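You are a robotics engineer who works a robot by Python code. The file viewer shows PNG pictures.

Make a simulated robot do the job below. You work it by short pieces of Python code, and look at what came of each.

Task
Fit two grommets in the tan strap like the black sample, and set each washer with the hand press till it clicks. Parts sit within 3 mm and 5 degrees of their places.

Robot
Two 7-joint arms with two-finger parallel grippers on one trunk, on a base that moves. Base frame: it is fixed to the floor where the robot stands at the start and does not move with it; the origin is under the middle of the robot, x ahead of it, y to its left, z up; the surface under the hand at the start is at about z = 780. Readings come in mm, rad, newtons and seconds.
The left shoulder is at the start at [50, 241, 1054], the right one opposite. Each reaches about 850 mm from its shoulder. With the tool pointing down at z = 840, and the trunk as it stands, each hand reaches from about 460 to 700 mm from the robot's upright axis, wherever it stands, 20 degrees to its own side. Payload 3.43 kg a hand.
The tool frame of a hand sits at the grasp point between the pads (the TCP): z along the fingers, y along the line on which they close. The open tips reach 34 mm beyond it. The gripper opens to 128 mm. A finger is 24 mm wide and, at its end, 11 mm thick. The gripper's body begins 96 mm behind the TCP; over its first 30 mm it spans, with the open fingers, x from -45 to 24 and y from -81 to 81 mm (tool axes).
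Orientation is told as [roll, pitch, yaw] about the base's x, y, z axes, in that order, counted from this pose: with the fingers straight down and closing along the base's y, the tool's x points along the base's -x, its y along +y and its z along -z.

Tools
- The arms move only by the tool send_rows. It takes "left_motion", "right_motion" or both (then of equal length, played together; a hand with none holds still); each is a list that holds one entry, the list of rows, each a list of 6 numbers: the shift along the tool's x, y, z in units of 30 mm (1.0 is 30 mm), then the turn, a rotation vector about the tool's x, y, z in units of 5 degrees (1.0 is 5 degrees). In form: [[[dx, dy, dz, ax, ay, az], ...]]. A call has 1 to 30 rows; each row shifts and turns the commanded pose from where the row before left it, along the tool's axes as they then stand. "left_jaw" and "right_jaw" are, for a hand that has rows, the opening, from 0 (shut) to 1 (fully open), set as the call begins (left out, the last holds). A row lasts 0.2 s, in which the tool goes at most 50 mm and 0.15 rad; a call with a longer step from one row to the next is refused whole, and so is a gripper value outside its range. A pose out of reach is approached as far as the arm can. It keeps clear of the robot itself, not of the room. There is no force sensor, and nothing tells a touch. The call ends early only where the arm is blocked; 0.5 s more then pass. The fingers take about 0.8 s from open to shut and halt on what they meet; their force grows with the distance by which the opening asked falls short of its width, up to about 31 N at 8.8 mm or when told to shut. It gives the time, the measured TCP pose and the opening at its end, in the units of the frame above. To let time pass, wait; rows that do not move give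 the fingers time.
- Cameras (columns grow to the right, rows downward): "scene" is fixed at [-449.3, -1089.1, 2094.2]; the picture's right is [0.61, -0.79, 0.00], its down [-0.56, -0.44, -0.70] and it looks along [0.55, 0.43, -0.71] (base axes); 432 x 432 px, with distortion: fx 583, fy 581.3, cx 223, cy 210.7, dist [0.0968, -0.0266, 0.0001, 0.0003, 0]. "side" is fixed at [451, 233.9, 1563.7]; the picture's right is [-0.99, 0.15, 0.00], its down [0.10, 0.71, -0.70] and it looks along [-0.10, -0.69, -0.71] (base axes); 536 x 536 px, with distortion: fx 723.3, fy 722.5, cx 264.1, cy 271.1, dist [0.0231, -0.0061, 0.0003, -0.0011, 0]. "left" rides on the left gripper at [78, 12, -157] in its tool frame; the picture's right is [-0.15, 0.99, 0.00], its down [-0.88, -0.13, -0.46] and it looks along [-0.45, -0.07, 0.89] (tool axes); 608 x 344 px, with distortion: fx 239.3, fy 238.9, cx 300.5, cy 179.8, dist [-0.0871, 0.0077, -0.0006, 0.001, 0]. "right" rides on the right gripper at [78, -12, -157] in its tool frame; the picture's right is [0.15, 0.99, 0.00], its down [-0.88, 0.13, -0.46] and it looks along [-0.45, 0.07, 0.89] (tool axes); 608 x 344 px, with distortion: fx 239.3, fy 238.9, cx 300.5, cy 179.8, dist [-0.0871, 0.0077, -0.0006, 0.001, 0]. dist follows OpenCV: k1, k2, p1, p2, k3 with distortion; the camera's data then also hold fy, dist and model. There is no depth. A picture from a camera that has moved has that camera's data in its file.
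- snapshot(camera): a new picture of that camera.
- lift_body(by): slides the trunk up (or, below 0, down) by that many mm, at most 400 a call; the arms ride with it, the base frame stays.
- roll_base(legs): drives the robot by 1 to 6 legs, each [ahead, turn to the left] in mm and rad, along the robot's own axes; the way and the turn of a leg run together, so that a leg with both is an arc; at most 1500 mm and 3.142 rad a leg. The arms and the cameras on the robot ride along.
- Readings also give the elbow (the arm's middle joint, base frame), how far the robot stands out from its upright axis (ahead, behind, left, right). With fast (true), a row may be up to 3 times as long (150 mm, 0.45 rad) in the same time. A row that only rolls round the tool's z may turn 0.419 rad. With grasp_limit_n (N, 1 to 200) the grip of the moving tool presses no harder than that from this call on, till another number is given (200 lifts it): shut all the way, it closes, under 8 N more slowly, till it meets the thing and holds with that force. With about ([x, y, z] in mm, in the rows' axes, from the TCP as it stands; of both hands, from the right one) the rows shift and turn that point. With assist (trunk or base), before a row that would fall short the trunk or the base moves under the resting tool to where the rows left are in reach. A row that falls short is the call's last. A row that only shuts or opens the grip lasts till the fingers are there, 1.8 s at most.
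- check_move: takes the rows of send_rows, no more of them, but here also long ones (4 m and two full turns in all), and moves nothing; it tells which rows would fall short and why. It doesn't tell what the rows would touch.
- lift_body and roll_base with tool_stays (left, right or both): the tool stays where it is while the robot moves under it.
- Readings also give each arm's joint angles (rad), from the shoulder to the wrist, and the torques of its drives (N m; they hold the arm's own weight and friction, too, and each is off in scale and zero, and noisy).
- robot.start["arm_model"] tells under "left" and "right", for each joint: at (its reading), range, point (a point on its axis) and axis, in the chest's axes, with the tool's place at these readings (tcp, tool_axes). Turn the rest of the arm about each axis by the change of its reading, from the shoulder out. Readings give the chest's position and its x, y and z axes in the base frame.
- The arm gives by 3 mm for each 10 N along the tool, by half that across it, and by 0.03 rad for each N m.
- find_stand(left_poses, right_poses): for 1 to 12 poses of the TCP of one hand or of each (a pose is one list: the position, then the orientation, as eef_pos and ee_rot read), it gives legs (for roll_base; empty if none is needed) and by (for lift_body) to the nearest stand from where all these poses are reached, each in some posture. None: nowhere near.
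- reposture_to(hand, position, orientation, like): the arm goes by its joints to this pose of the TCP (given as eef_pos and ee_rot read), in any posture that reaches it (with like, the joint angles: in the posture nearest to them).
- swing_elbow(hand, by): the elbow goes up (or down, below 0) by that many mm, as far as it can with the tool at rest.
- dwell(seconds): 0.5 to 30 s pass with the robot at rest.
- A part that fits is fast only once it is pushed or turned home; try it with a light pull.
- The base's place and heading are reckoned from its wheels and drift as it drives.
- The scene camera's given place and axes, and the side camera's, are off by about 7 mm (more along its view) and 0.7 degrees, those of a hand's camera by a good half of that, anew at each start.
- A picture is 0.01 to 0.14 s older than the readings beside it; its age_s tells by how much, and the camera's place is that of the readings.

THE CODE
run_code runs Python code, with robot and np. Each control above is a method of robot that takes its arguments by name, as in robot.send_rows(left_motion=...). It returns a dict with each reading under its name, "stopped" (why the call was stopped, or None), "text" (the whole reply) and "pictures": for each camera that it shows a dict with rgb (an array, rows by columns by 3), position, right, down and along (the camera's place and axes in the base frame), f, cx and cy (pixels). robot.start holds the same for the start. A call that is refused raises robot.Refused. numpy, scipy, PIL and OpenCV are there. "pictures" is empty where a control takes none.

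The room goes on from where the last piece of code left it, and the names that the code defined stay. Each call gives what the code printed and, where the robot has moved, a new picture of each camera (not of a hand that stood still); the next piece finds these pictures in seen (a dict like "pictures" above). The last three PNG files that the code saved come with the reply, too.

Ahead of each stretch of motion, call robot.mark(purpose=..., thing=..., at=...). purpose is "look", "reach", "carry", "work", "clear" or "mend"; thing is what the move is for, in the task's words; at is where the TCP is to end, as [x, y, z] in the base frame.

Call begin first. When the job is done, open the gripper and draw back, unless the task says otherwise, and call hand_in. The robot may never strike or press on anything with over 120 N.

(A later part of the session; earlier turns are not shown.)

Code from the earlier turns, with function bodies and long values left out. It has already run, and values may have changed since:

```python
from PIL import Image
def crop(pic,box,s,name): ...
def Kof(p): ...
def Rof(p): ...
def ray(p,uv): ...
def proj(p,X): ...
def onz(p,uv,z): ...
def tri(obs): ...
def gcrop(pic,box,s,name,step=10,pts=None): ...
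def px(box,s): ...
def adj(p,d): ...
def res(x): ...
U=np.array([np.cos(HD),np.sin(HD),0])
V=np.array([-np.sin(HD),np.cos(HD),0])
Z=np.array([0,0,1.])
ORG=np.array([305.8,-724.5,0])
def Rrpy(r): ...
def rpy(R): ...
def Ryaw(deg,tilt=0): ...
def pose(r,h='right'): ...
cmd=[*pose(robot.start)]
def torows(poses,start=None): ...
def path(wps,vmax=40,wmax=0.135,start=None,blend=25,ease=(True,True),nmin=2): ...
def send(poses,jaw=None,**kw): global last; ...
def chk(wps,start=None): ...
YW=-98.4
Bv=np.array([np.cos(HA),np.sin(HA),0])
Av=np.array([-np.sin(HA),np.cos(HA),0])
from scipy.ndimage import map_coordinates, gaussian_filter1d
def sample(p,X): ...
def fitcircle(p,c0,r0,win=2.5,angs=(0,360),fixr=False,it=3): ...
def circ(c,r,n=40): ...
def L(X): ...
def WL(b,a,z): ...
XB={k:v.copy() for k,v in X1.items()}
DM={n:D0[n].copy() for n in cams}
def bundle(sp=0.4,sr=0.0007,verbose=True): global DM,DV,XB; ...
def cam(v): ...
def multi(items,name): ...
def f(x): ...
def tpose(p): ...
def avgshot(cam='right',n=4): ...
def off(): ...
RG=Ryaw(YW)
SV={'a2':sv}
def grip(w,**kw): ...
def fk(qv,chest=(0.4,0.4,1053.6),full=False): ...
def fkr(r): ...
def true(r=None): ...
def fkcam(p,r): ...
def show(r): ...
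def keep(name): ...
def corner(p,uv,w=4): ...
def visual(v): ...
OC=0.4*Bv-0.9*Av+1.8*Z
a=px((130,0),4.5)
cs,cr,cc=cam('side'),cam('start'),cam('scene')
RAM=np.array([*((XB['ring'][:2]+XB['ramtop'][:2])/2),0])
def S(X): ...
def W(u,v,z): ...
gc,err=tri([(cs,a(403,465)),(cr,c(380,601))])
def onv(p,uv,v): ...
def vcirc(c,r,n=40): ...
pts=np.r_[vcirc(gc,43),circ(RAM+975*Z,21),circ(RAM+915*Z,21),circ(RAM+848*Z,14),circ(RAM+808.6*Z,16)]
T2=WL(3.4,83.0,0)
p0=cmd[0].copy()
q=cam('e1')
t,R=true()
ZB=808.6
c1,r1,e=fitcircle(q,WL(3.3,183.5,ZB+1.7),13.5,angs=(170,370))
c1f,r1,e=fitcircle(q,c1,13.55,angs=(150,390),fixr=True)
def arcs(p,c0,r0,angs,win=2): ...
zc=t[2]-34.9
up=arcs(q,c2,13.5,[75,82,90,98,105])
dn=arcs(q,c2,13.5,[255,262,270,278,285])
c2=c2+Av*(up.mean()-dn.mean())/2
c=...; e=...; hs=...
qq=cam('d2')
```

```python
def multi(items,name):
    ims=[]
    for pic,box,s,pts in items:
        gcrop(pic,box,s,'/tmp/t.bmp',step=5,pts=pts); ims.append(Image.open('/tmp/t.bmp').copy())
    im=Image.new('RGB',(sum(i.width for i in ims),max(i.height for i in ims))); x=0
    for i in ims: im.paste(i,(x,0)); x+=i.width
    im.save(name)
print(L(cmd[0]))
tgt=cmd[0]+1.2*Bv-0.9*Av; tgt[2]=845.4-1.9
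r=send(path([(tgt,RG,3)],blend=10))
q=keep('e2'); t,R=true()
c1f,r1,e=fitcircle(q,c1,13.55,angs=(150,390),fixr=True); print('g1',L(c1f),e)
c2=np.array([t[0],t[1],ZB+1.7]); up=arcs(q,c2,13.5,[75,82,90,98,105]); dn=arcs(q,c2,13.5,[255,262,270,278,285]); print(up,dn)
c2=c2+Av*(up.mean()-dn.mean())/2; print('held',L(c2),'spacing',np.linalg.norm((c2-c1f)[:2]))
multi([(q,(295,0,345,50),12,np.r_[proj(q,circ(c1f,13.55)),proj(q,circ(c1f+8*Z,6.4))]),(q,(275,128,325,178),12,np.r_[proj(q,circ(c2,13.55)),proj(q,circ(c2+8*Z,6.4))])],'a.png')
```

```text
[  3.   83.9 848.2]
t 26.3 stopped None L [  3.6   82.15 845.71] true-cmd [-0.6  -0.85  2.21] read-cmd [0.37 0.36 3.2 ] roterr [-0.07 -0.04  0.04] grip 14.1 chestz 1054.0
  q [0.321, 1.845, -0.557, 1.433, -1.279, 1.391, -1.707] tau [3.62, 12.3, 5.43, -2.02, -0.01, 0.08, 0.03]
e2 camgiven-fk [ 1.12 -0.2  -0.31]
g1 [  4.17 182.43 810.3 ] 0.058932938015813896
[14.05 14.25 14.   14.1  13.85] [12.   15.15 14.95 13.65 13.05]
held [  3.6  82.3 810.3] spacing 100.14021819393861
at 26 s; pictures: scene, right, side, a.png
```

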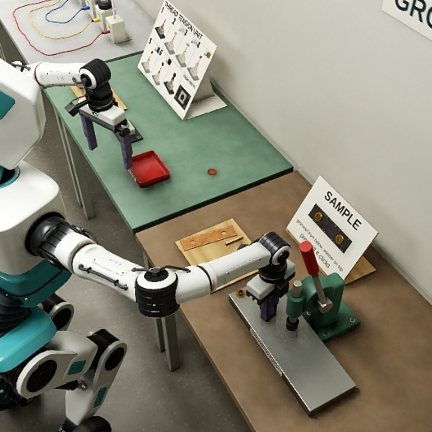

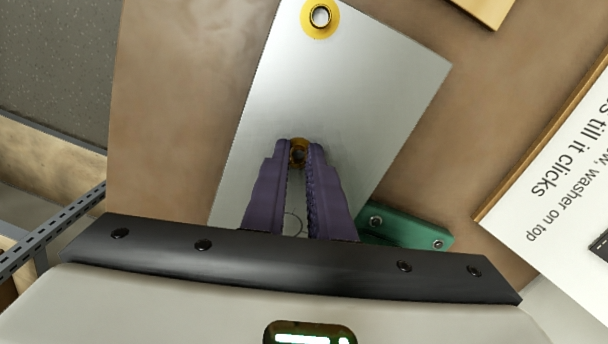

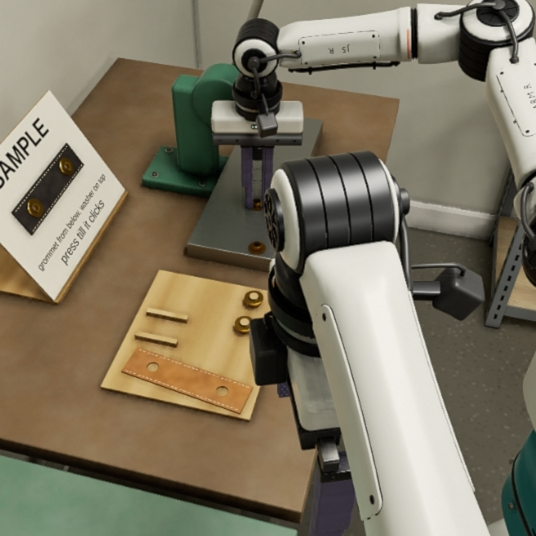

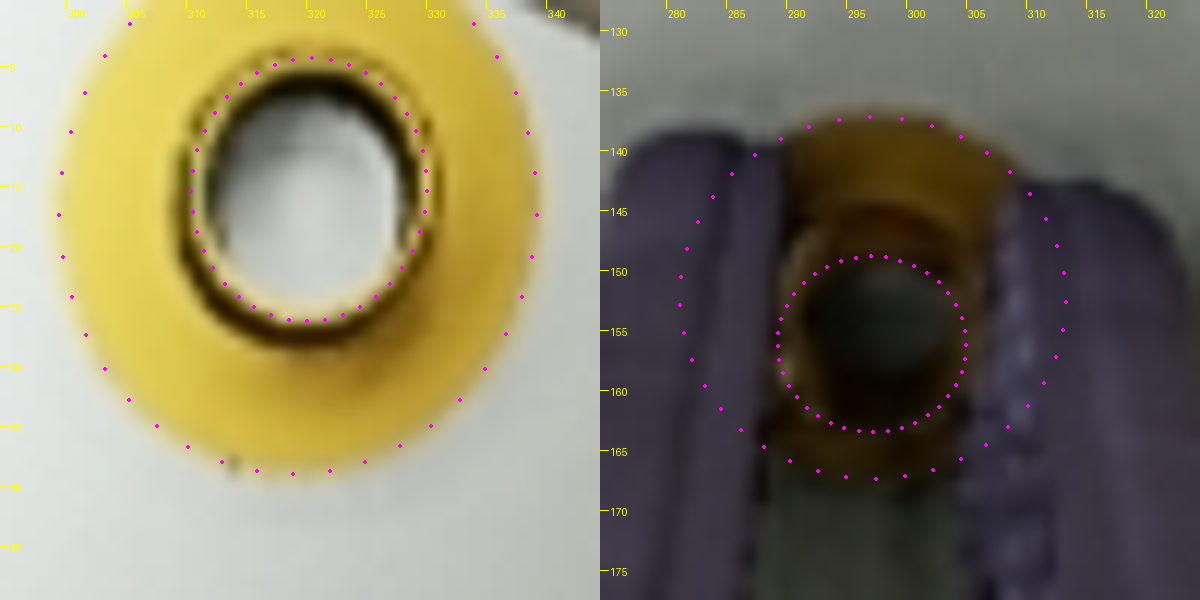

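```python
robot.mark(purpose='clear',thing='second grommet',at=[float(x) for x in cmd[0]+OC+25*Z])
r=grip(54)
q=keep('e3')
c1f,r1,e=fitcircle(q,c1,13.55,angs=(150,390),fixr=True); c2f,r2,e2=fitcircle(q,c2,13.55,win=1.5); print('g1',L(c1f),e,'g2',L(c2f),r2,e2,np.linalg.norm(c1f-c2f))
gcrop(q,(255,110,345,250),7,'a.png',pts=np.r_[proj(q,circ(c2f,13.55)),proj(q,circ(WL(3.0,3.0,ZB),16))])
GA,GB=c2f.copy(),c1f.copy()
SC=(XB['h1']+XB['h2'])/2; dS=XB['h1']-XB['h2']; YS=np.degrees(np.arctan2(dS[1],dS[0])); print(YS,L(SC))
RS=Ryaw(YS)
robot.mark(purpose='reach',thing='tan strap',at=[float(SC[0]),float(SC[1]),822.])
p0=cmd[0].copy()
r=send(path([(p0+22*Z,RG,14),(p0+30*Z+45*Av,RG,30),(np.array([SC[0],SC[1],866])-OC,RS,36),(np.array([SC[0],SC[1],838])-OC,RS,14)],blend=22))
q=keep('f1')
t,R=true(); tp=np.array([[x,y,34] for x in(12,-12) for y in(-27,27)])
gcrop(q,(200,40,400,240),5,'b.png',pts=np.r_[proj(q,circ(XB['h1'],8)),proj(q,circ(XB['h2'],8)),proj(q,[XB[k] for k in('s1','s2','s3','s4')])])
```

```text
t 27.1 stopped None L [  3.57  82.38 844.84] true-cmd [-0.63 -0.62  1.34] read-cmd [0.92 0.04 2.  ] roterr [-0.07 -0.01  0.12] grip 54.0 chestz 1053.9
  q [0.321, 1.845, -0.559, 1.435, -1.279, 1.389, -1.707] tau [4.33, 13.27, 5.44, -2.0, 0.04, 0.02, 0.0]
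e3 camgiven-fk [ 1.13 -0.01  0.15]
g1 [  4.1  182.54 810.3 ] 0.050429867947397296 g2 [  3.96  82.53 810.3 ] 13.739252440929059 0.10430149694688051 100.01874748753734
-31.0388680277045 [ 94.71 407.55 790.48]
t 30.8 stopped None L [ 94.27 406.85 838.5 ] true-cmd [-0.04 -1.59  2.3 ] read-cmd [ 0.73 -1.29  1.2 ] roterr [-0.06 -0.17 -0.19] grip 54.0 chestz 1053.6
  q [-0.792, 2.299, 0.546, 1.759, -1.122, 1.138, -2.04] tau [10.62, 4.06, 4.65, -2.52, -0.08, -0.04, 0.1]
f1 camgiven-fk [-0.06 -0.36 -1.26]
at 31 s; pictures: scene, right, side, a.png, b.png
```

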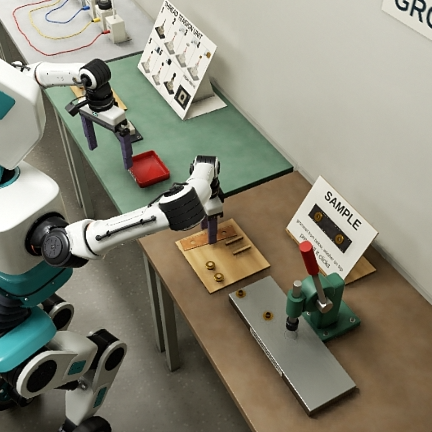

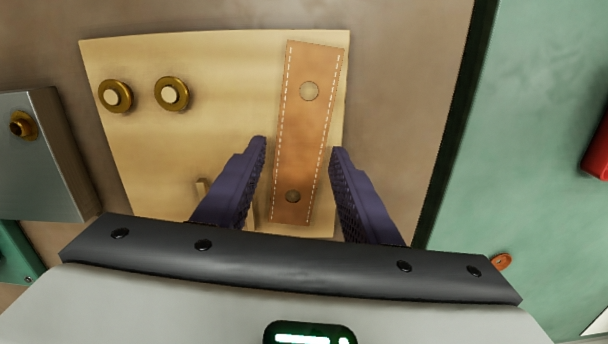

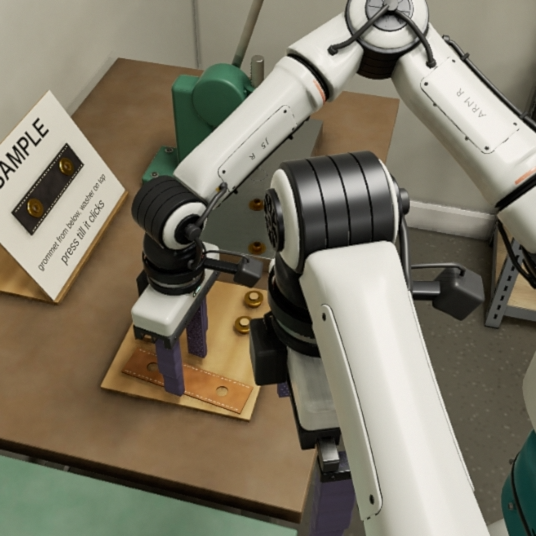

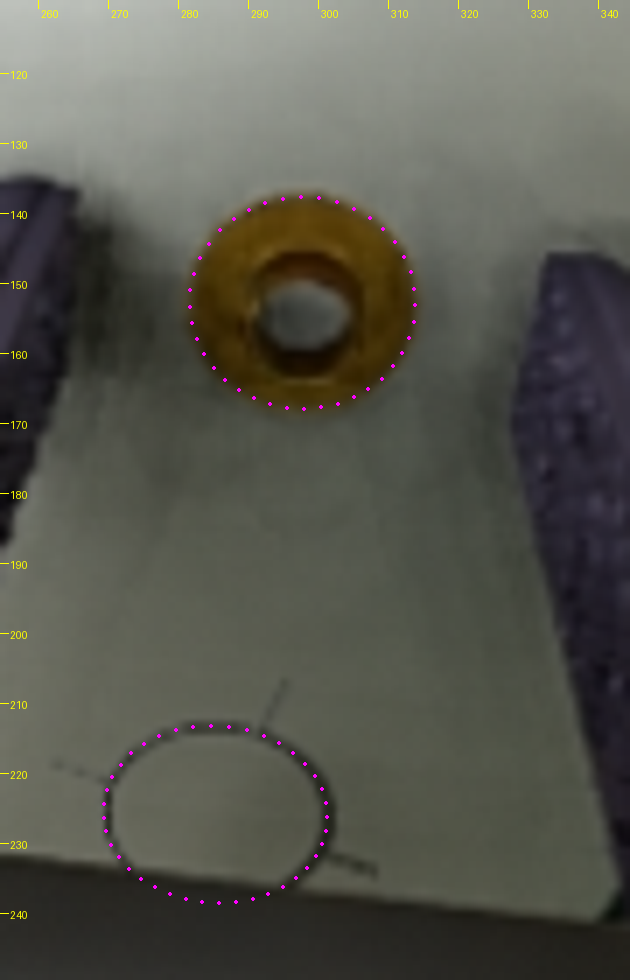

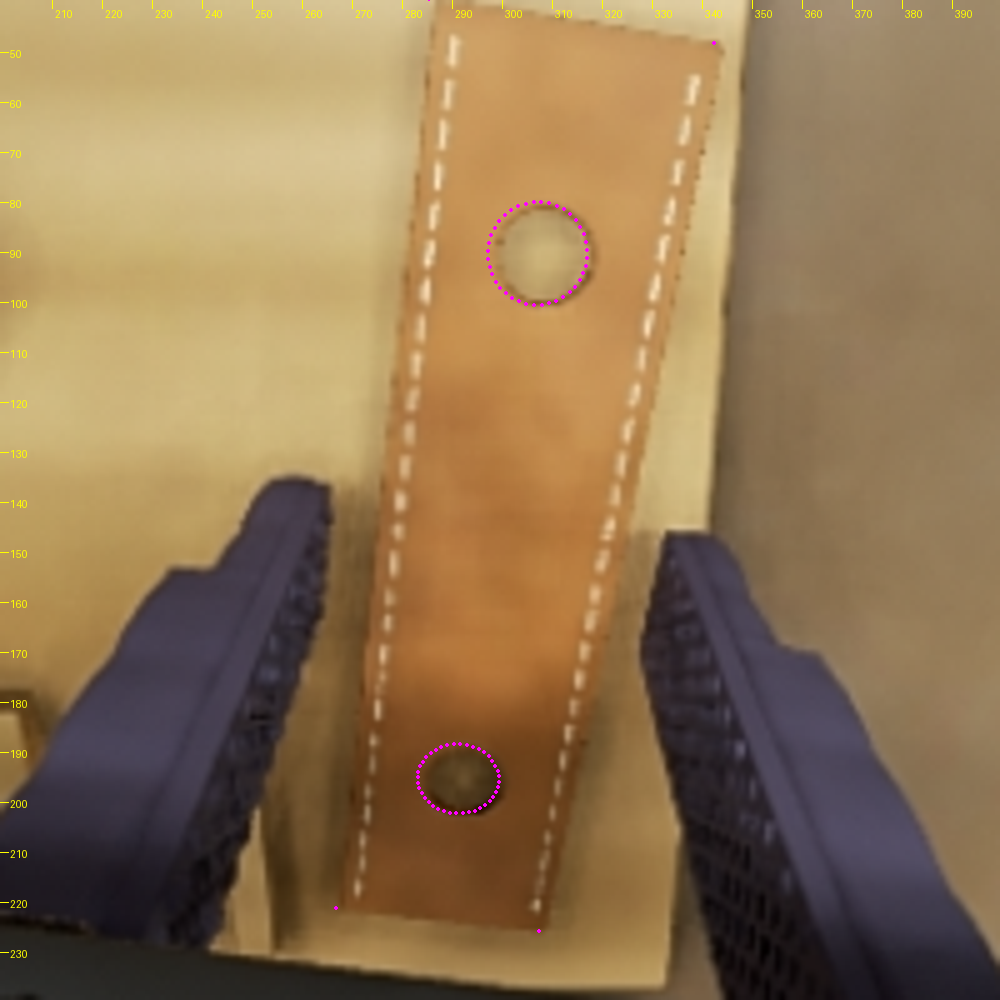

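```python
tgt=cmd[0]+RS@np.array([0,0.7,0]); tgt[2]=821.5-1.9
r=send(path([(tgt+3*Z,RS,8),(tgt,RS,3)],blend=10))
r=grip(41,grasp_limit_n=7)
q=keep('f2')
gcrop(q,(200,25,400,245),5,'b.png')
```

```text
t 31.9 stopped None L [ 94.37 407.74 821.75] true-cmd [-0.21 -1.35  2.15] read-cmd [ 0.37 -0.64  1.5 ] roterr [-0.03 -0.09 -0.17] grip 54.0 chestz 1053.6
  q [-0.829, 2.306, 0.538, 1.759, -1.138, 1.098, -2.032] tau [9.65, 4.48, 4.2, -2.66, 0.04, 0.07, -0.05]
t 32.9 stopped None L [ 94.2  408.03 822.19] true-cmd [-0.38 -1.06  2.59] read-cmd [ 0.54 -0.41  1.5 ] roterr [-0.03 -0.01 -0.14] grip 43.7 chestz 1053.6
  q [-0.829, 2.307, 0.539, 1.758, -1.136, 1.1, -2.033] tau [9.38, 4.54, 4.02, -2.16, 0.07, -0.05, 0.07]
f2 camgiven-fk [ 1.68  0.77 -0.16]
at 33 s; pictures: scene, right, side, b.png
```

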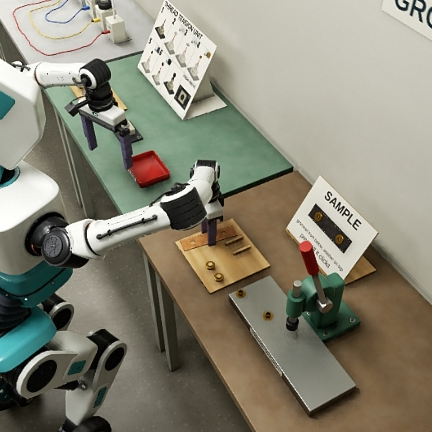

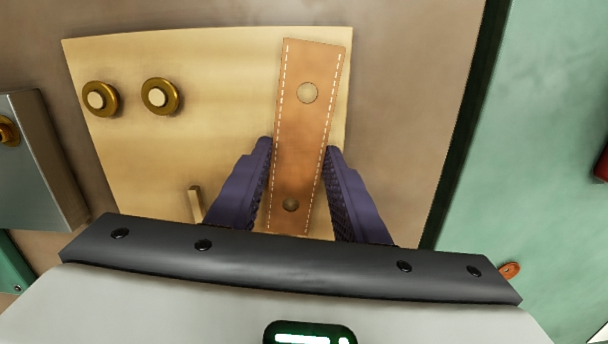

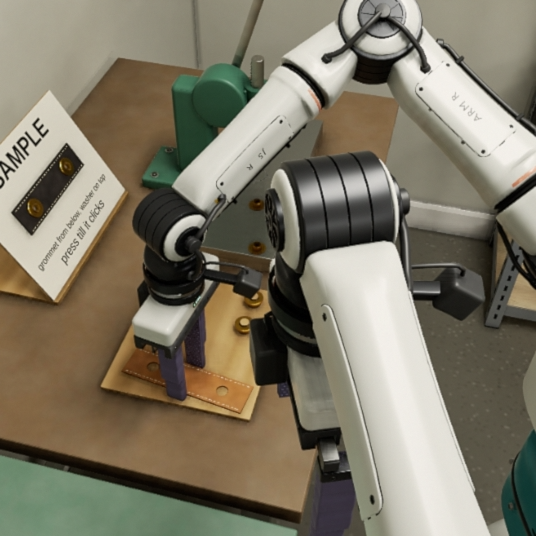

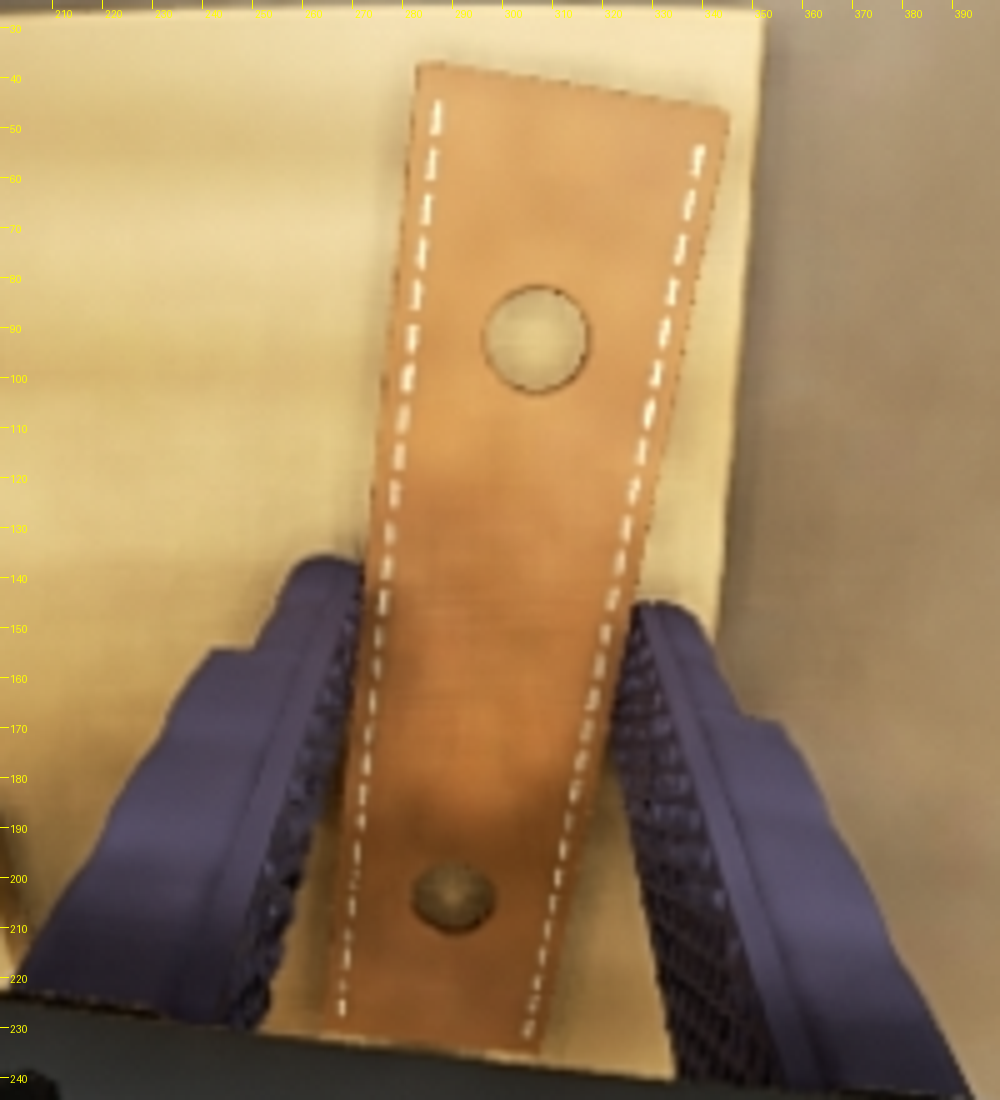

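```python
def intool(X,r=None):
    t,R=true(r); return (np.array(X)-t)@R
q=cam('f2'); a=px((200,25),5)
HH=[]
for uv in (a(454,898),a(537,339)):
    c,rr,e=fitcircle(q,onz(q,uv,790.7),8.0,win=0.9,fixr=True); HH.append(intool(c)); print(HH[-1],intool(onz(q,uv,790.7)),e)
TS=(GA+GB)/2
robot.mark(purpose='carry',thing='tan strap',at=[float(TS[0]),float(TS[1]),845.])
r=send(path([(cmd[0]+36*Z,RS,13)],blend=20))
q=keep('f3'); t,R=true()
gcrop(q,(200,25,400,245),5,'b.png',pts=np.r_[proj(q,circ(t+R@HH[0],8)),proj(q,circ(t+R@HH[1],8))])
```

```text
[-49.38   0.54  31.51] [-49.2    0.62  31.51] 0.13996697341531456
[50.2  -0.85 31.47] [50.2  -0.   31.47] 0.3356111551056449
t 34.2 stopped None L [ 94.7  408.12 857.64] true-cmd [ 0.12 -0.97  2.04] read-cmd [ 1.15 -0.42  2.3 ] roterr [ 0.02 -0.17 -0.1 ] grip 43.5 chestz 1053.6
  q [-0.754, 2.302, 0.555, 1.751, -1.094, 1.18, -2.053] tau [10.44, 5.61, 4.81, -2.97, 0.12, 0.11, -0.01]
f3 camgiven-fk [-0.03  0.39  0.16]
at 34 s; pictures: scene, right, side, b.png
```

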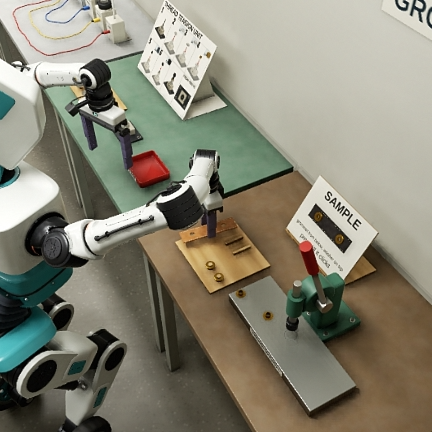

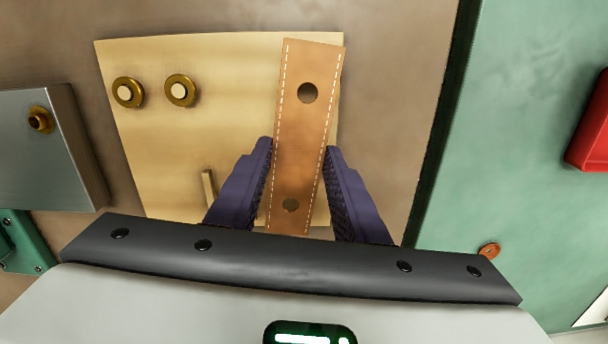

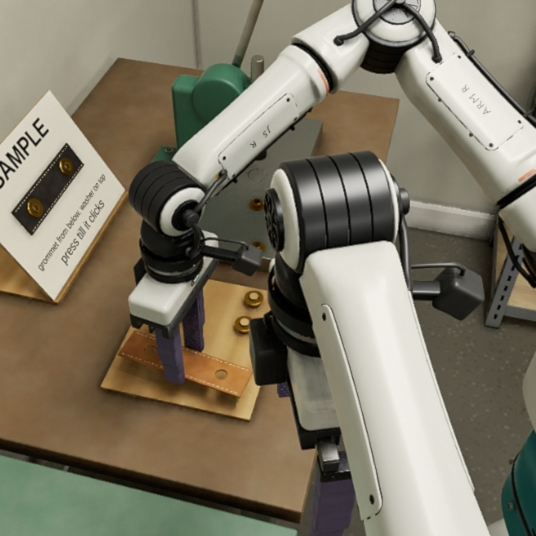

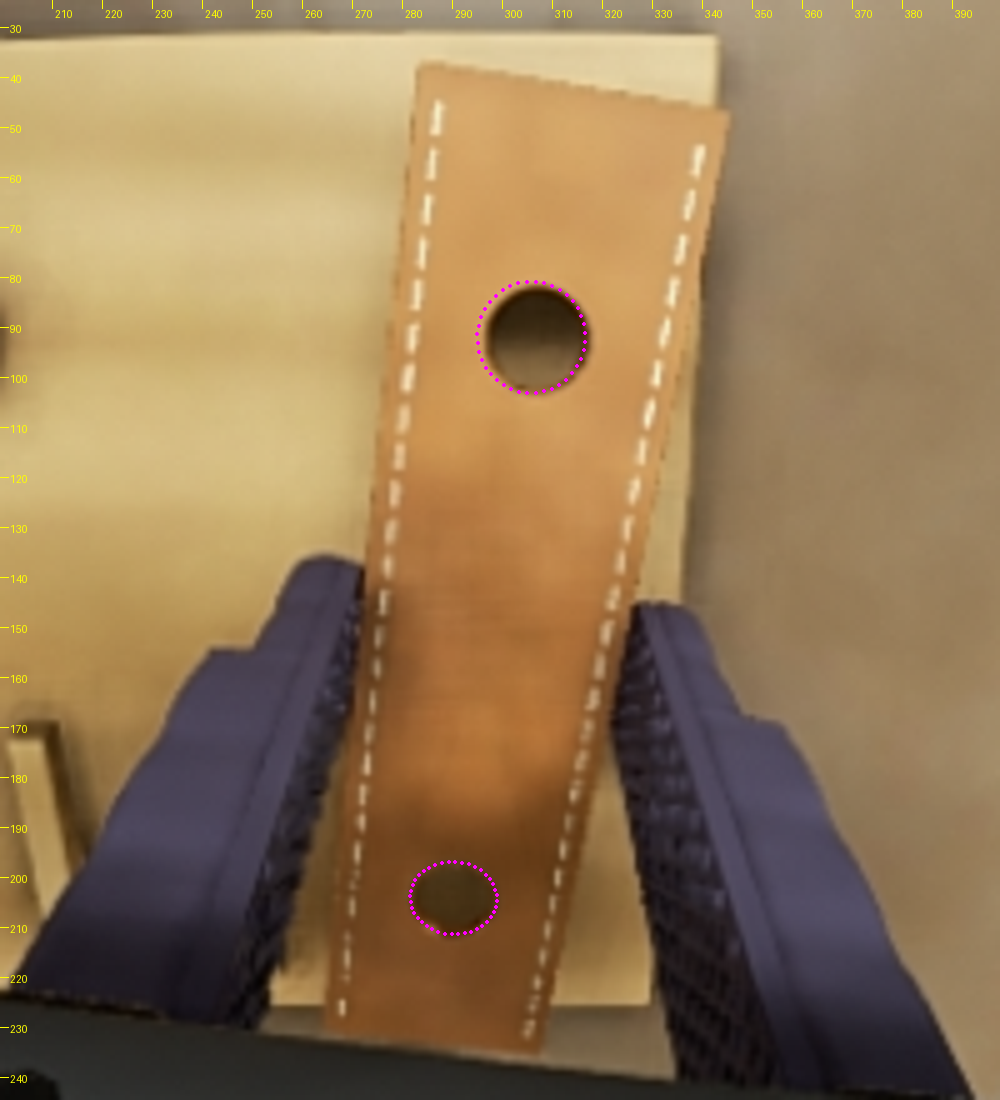

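```python
HH=[np.array([-49.9,0.6,32.3]),np.array([50.1,0.0,32.3])]
hm=(HH[0]+HH[1])/2
RS2=Ryaw(YW-0.3)
print([L(RS2@h+ORG) for h in HH],L(GA),L(GB))
OC=-0.3*Bv-0.9*Av+1.9*Z
Tt=TS-RS2@hm; Tt[2]=0
r=send(path([(cmd[0]+14*Z-25*Av,RS,16),(Tt+872*Z-OC,RS2,30),(Tt+856*Z-OC,RS2,8)],blend=22))
q=keep('g1'); t,R=true()
ov=np.r_[proj(q,circ(t+R@HH[0],8)),proj(q,circ(t+R@HH[1],8)),proj(q,circ(GA+8*Z,6.4)),proj(q,circ(GB+8*Z,6.4))]
multi([(q,(287,72,327,112),15,None),(q,(270,184,310,224),15,None)],'a.png')
multi([(q,(287,72,327,112),15,ov),(q,(270,184,310,224),15,ov)],'b.png')
```

```text
[array([  0.34, -49.9 , -32.3 ]), array([  0.26,  50.1 , -32.3 ])] [  3.96  82.53 810.3 ] [  4.1  182.54 810.3 ]
t 37.5 stopped None L [  4.73 133.27 857.29] true-cmd [ 0.7  -0.07  3.19] read-cmd [ 1.46 -0.71  3.9 ] roterr [-0.18 -0.13 -0.08] grip 43.5 chestz 1054.3
  q [0.354, 1.874, -0.532, 1.614, -1.293, 1.4, -1.529] tau [4.61, 11.76, 5.68, -1.75, 0.0, 0.02, 0.03]
g1 camgiven-fk [ 0.05  0.75 -1.04]
at 38 s; pictures: scene, right, side, a.png, b.png
```

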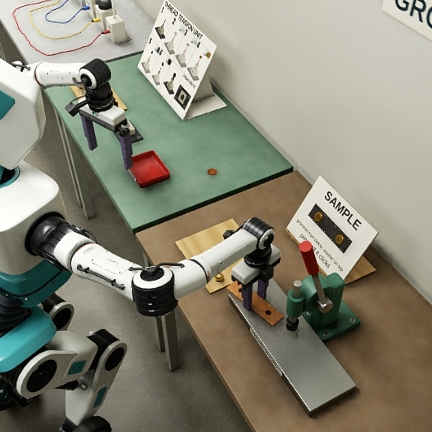

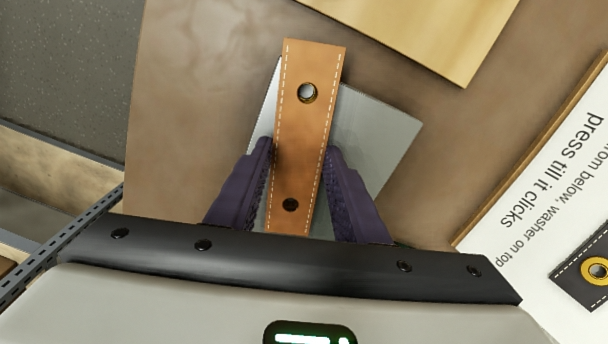

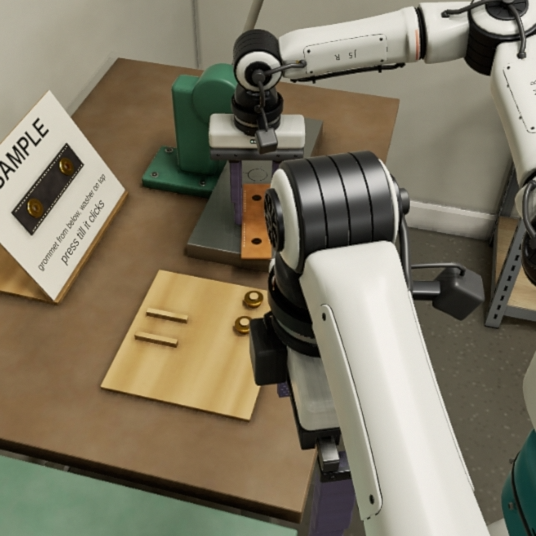

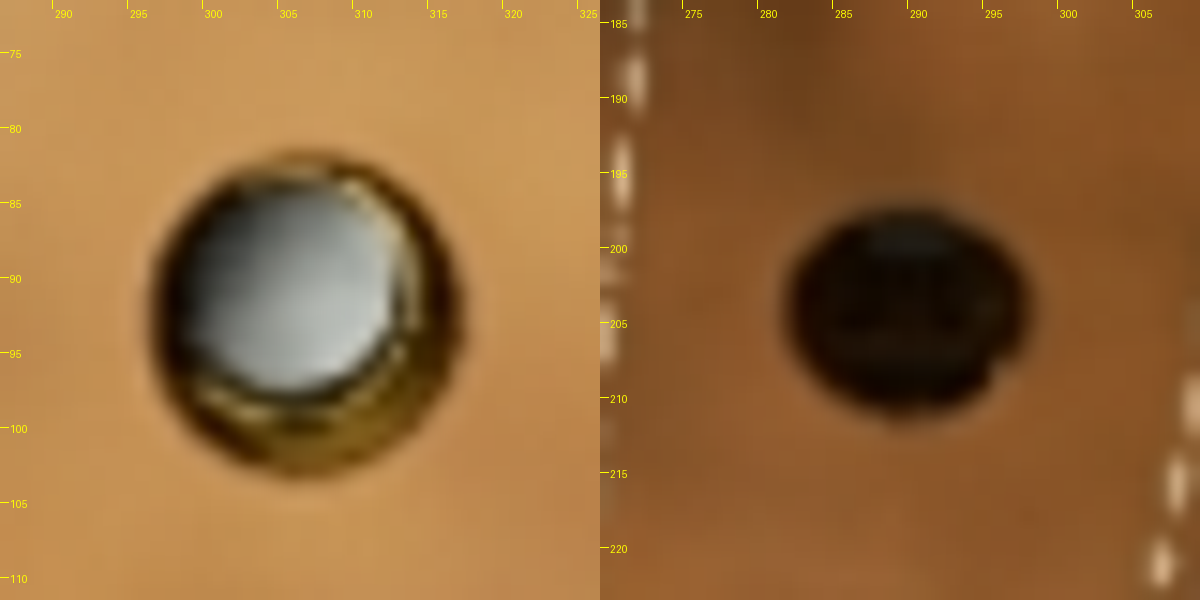

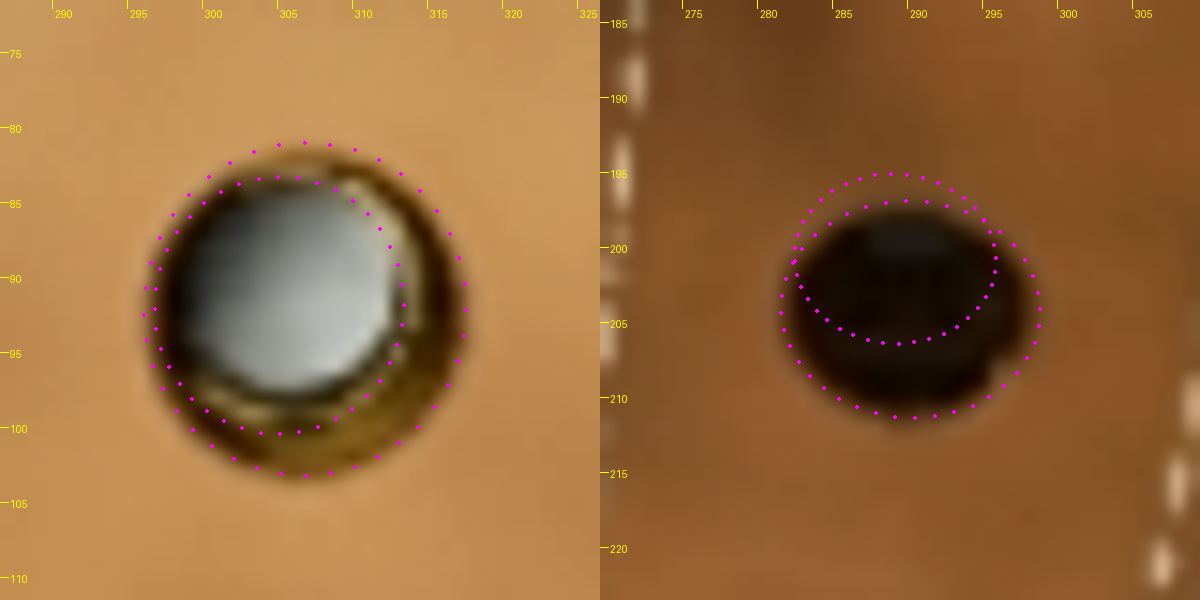

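```python
def gam(p,g=0.5,k=1.0):
    q=dict(p); q['rgb']=np.clip(255*(k*p['rgb']/255.)**g,0,255).astype(np.uint8); return q
pp=avgshot('right',12); qq=dict(q); qq['rgb']=pp['rgb']
zt=818.3+1.0
bB=onz(q,(305.9,91.0),zt); print('barrel B',L(bB),'hole',L(t+R@HH[1]),'holeA',L(t+R@HH[0]))
hA=t+R@HH[0]; hA[2]=zt
multi([(gam(qq,0.6,4),(275,189,305,219),20,None),(gam(qq,0.6,4),(275,189,305,219),20,proj(q,circ(hA,6.4)))],'a.png')
for k,uv in dict(A=proj(q,XB['A']),E=proj(q,XB['E'])).items(): print(k,uv,corner(q,uv,3))
q3=cam('e3')
for k in 'AE': uv=proj(q3,XB[k]); print('e3',k,uv,corner(q3,uv,3),L(onz(q3,corner(q3,uv,3),XB[k][2])),'g1',L(onz(q,corner(q,proj(q,XB[k]),3),XB[k][2])))
```

```text
barrel B [  4.56 183.46 819.3 ] hole [  5.16 183.28 824.85] holeA [  5.09  83.28 825.13]
A [463.89  88.88] [464.19  88.34]
E [421.92 121.81] [422.82 123.34]
e3 A [497.67  30.72] [496.53  30.55] [148.9 205.3 787.3] g1 [150.05 205.94 787.3 ]
e3 E [453.82  62.05] [452.68  64.08] [108.4  170.98 808.55] g1 [110.05 171.36 808.55]
at 38 s; pictures: a.png
```

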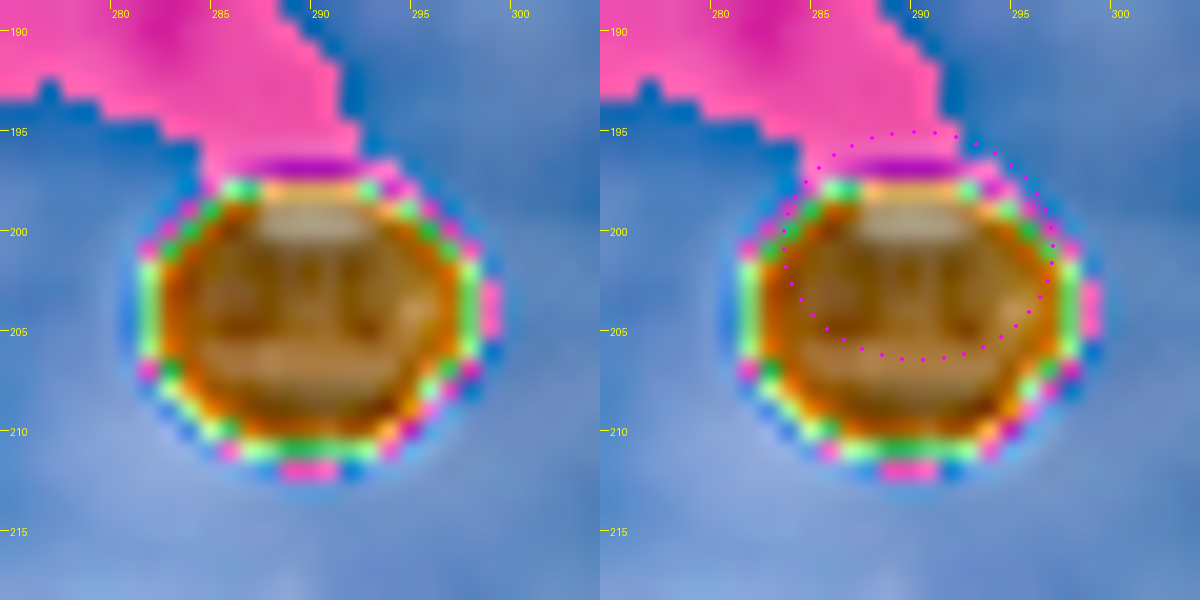

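```python
def gam(p,g=0.5,k=1.0):
    q=dict(p); q['rgb']=np.clip(255*(k*p['rgb'].astype(float)/255.)**g,0,255).astype(np.uint8); return q
p0=cmd[0]-0.55*Bv+0.1*Av; p1=p0.copy(); p1[2]=845.2-2.1
r=send(path([(p0-1.0*Z,RS2,1.5),(p1,RS2,2.5)],blend=10))
q=keep('g2'); t,R=true()
ov=np.r_[proj(q,circ(t+R@HH[0],8)),proj(q,circ(t+R@HH[1],8))]
multi([(q,(287,72,327,112),15,ov),(gam(q,0.7,1.5),(270,184,310,224),15,ov)],'a.png')
sv=adj(avgshot('side',6),DM['side']); gcrop(sv,(220,170,290,275),10,'c.png')
```

```text
t 39.0 stopped None L [  2.58 132.46 846.15] true-cmd [-0.9  -0.97  3.05] read-cmd [ 0.44 -1.15  3.4 ] roterr [-0.25 -0.06 -0.09] grip 43.5 chestz 1054.3
  q [0.356, 1.873, -0.567, 1.623, -1.297, 1.367, -1.529] tau [3.94, 11.8, 5.74, -2.11, -0.02, -0.03, 0.0]
g2 camgiven-fk [ 0.39 -1.32  0.29]
at 39 s; pictures: scene, right, side, a.png, c.png
```

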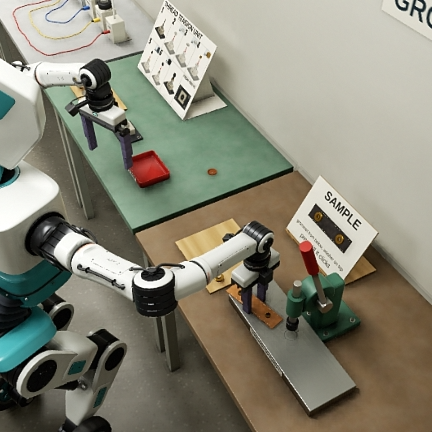

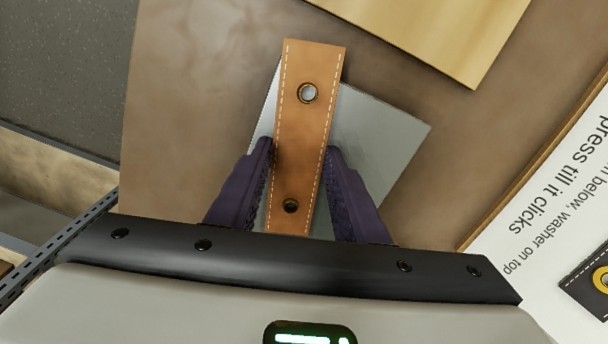

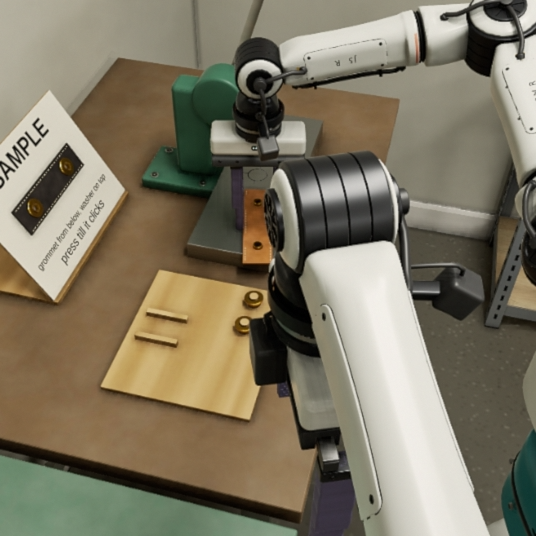

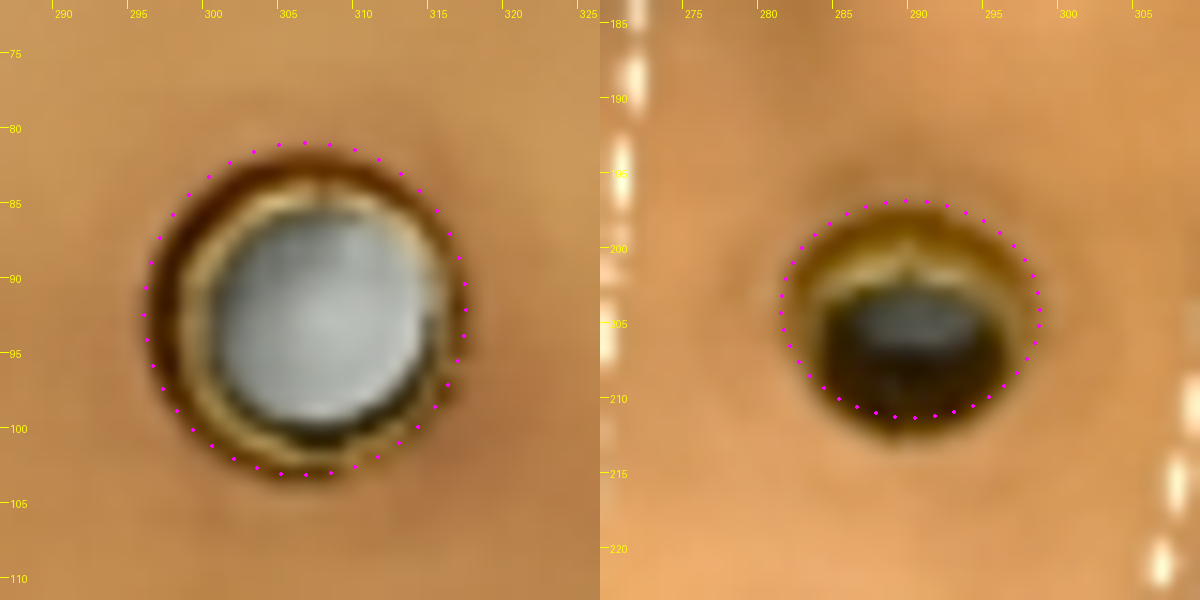

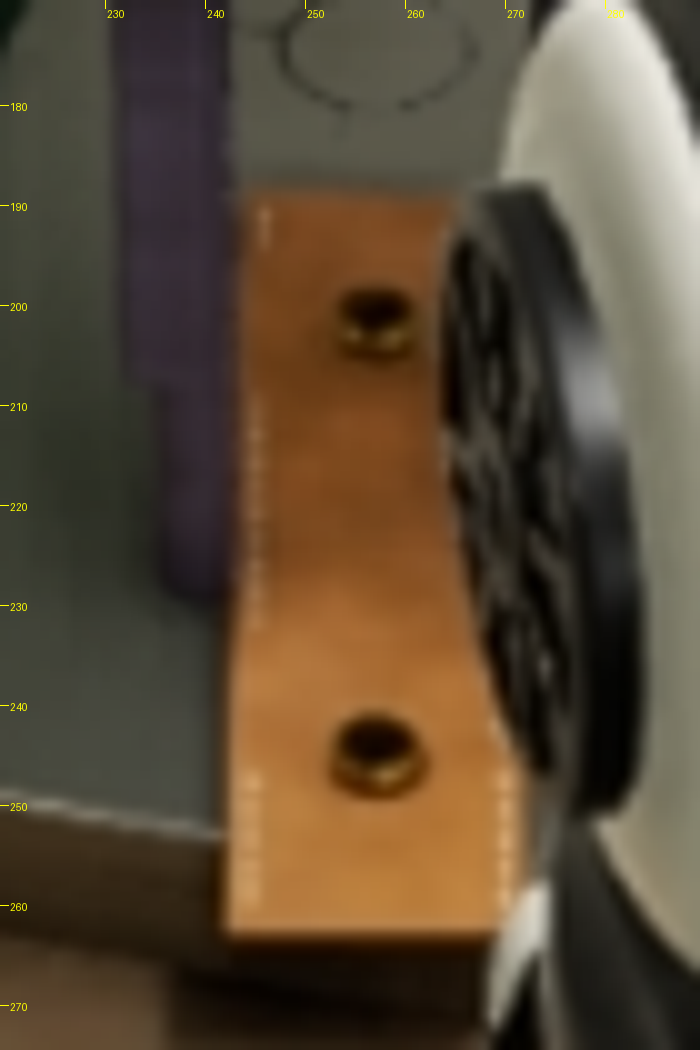

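```python
robot.mark(purpose='clear',thing='tan strap',at=[float(x) for x in cmd[0]+OC+25*Z])
r=grip(54)
q=keep('g3')
multi([(cam('f2'),(75,72,125,122),12,None),(cam('f2'),(137,72,187,122),12,None)],'a.png')
qq=cam('b3');multi([(qq,(120,95,170,145),12,None),(cam('d2'),(180,185,230,235),12,None)],'b.png')
multi([(q,(287,72,327,112),15,None),(gam(q,0.7,1.5),(270,184,310,224),15,None)],'c.png')
```

```text
t 39.6 stopped None L [  2.58 132.46 846.15] true-cmd [-0.9  -0.97  3.05] read-cmd [ 0.44 -1.15  3.3 ] roterr [-0.25 -0.06 -0.09] grip 53.5 chestz 1054.3
  q [0.356, 1.873, -0.567, 1.623, -1.297, 1.367, -1.529] tau [4.59, 12.29, 5.55, -1.81, 0.03, 0.04, 0.0]
g3 camgiven-fk [ 0.39 -1.32  0.19]
at 40 s; pictures: scene, right, side, a.png, b.png, c.png
```

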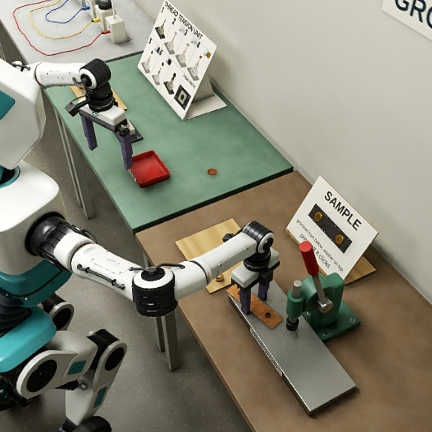

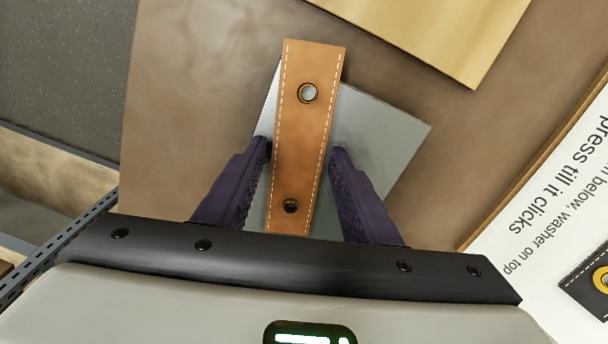

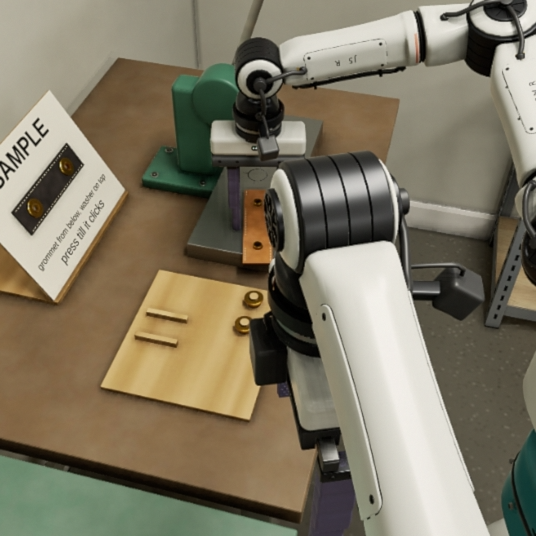

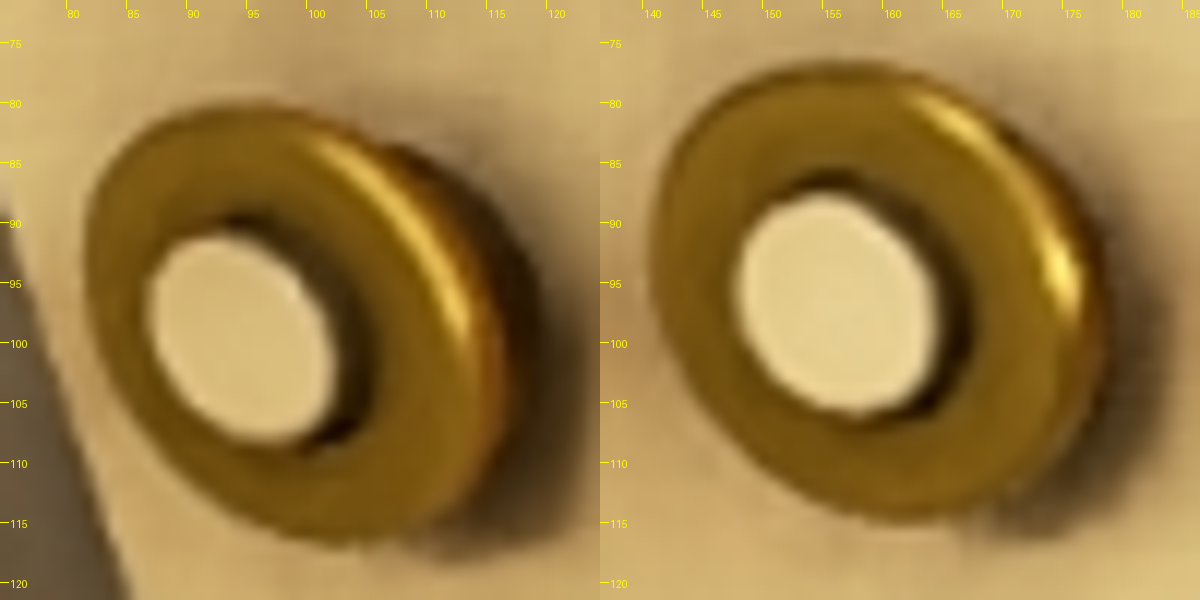

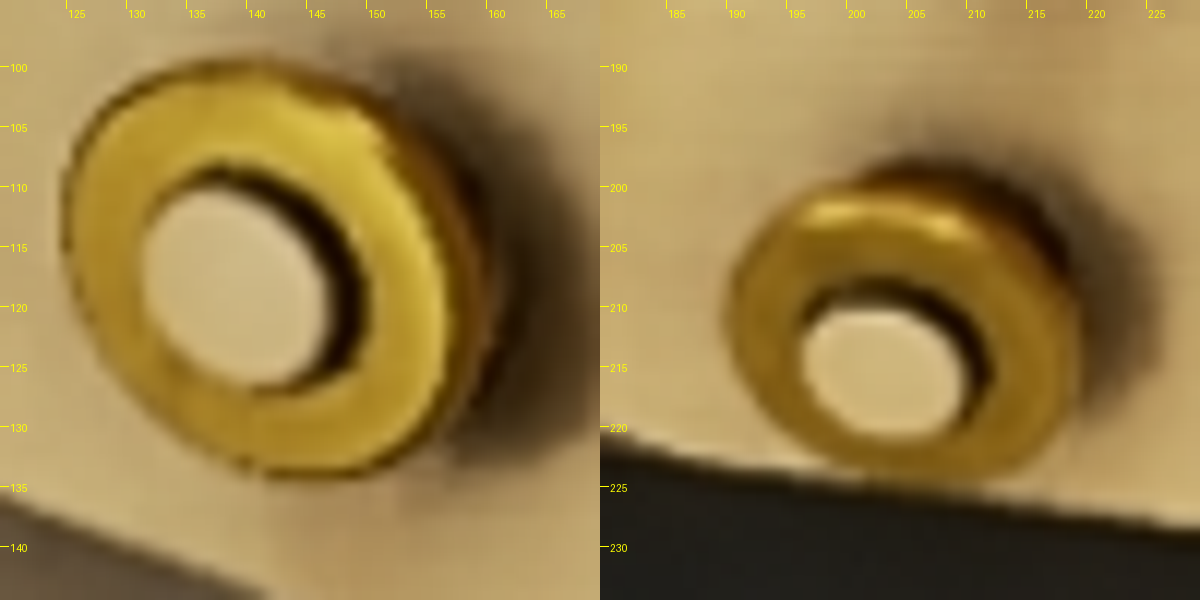

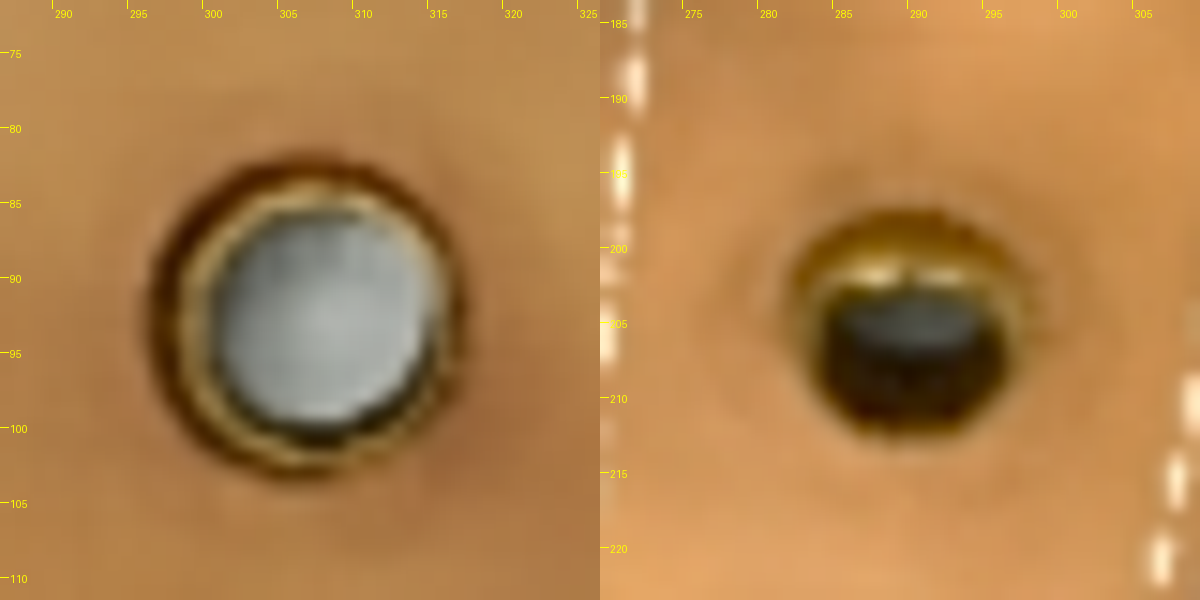

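```python
items=[]
for v,k,box in [('f2','w1',(75,72,125,122)),('b3','w1',(120,95,170,145))]:
    qq=cam(v); pc,rr,e=fitcircle(qq,XB[k],6.1,win=1.3); print(L(pc),rr,e)
    pts=np.r_[proj(qq,circ(pc,6.1)),proj(qq,circ(pc-2.5*Z,7.4)),proj(qq,circ(pc-3.5*Z,13.5)),proj(qq,circ(pc-7*Z,13.5,20)),proj(qq,circ(pc-15.3*Z,11,20))]
    items.append((qq,box,12,pts))
multi(items,'a.png')
pc=XB['w1']; pts=np.r_[proj(cs,circ(pc,6.1)),proj(cs,circ(pc-3.5*Z,13.5)),proj(cs,circ(pc-7*Z,13.5,20)),proj(cs,circ(pc-15.3*Z,11,20))]
multi([(sv,(238,284,268,314),20,pts),(sv,(238,284,268,314),20,None)],'b.png')
qq=cam('c1'); multi([(qq,(540,287,590,337),12,None),(qq,(297,13,347,63),12,None)],'c.png')
```

```text
[  8.38 273.76 802.73] 6.273904227266915 0.049479908380905435
[  8.5  272.72 802.73] 6.153747225721165 0.04998708952464925
at 40 s; pictures: a.png, b.png, c.png
```

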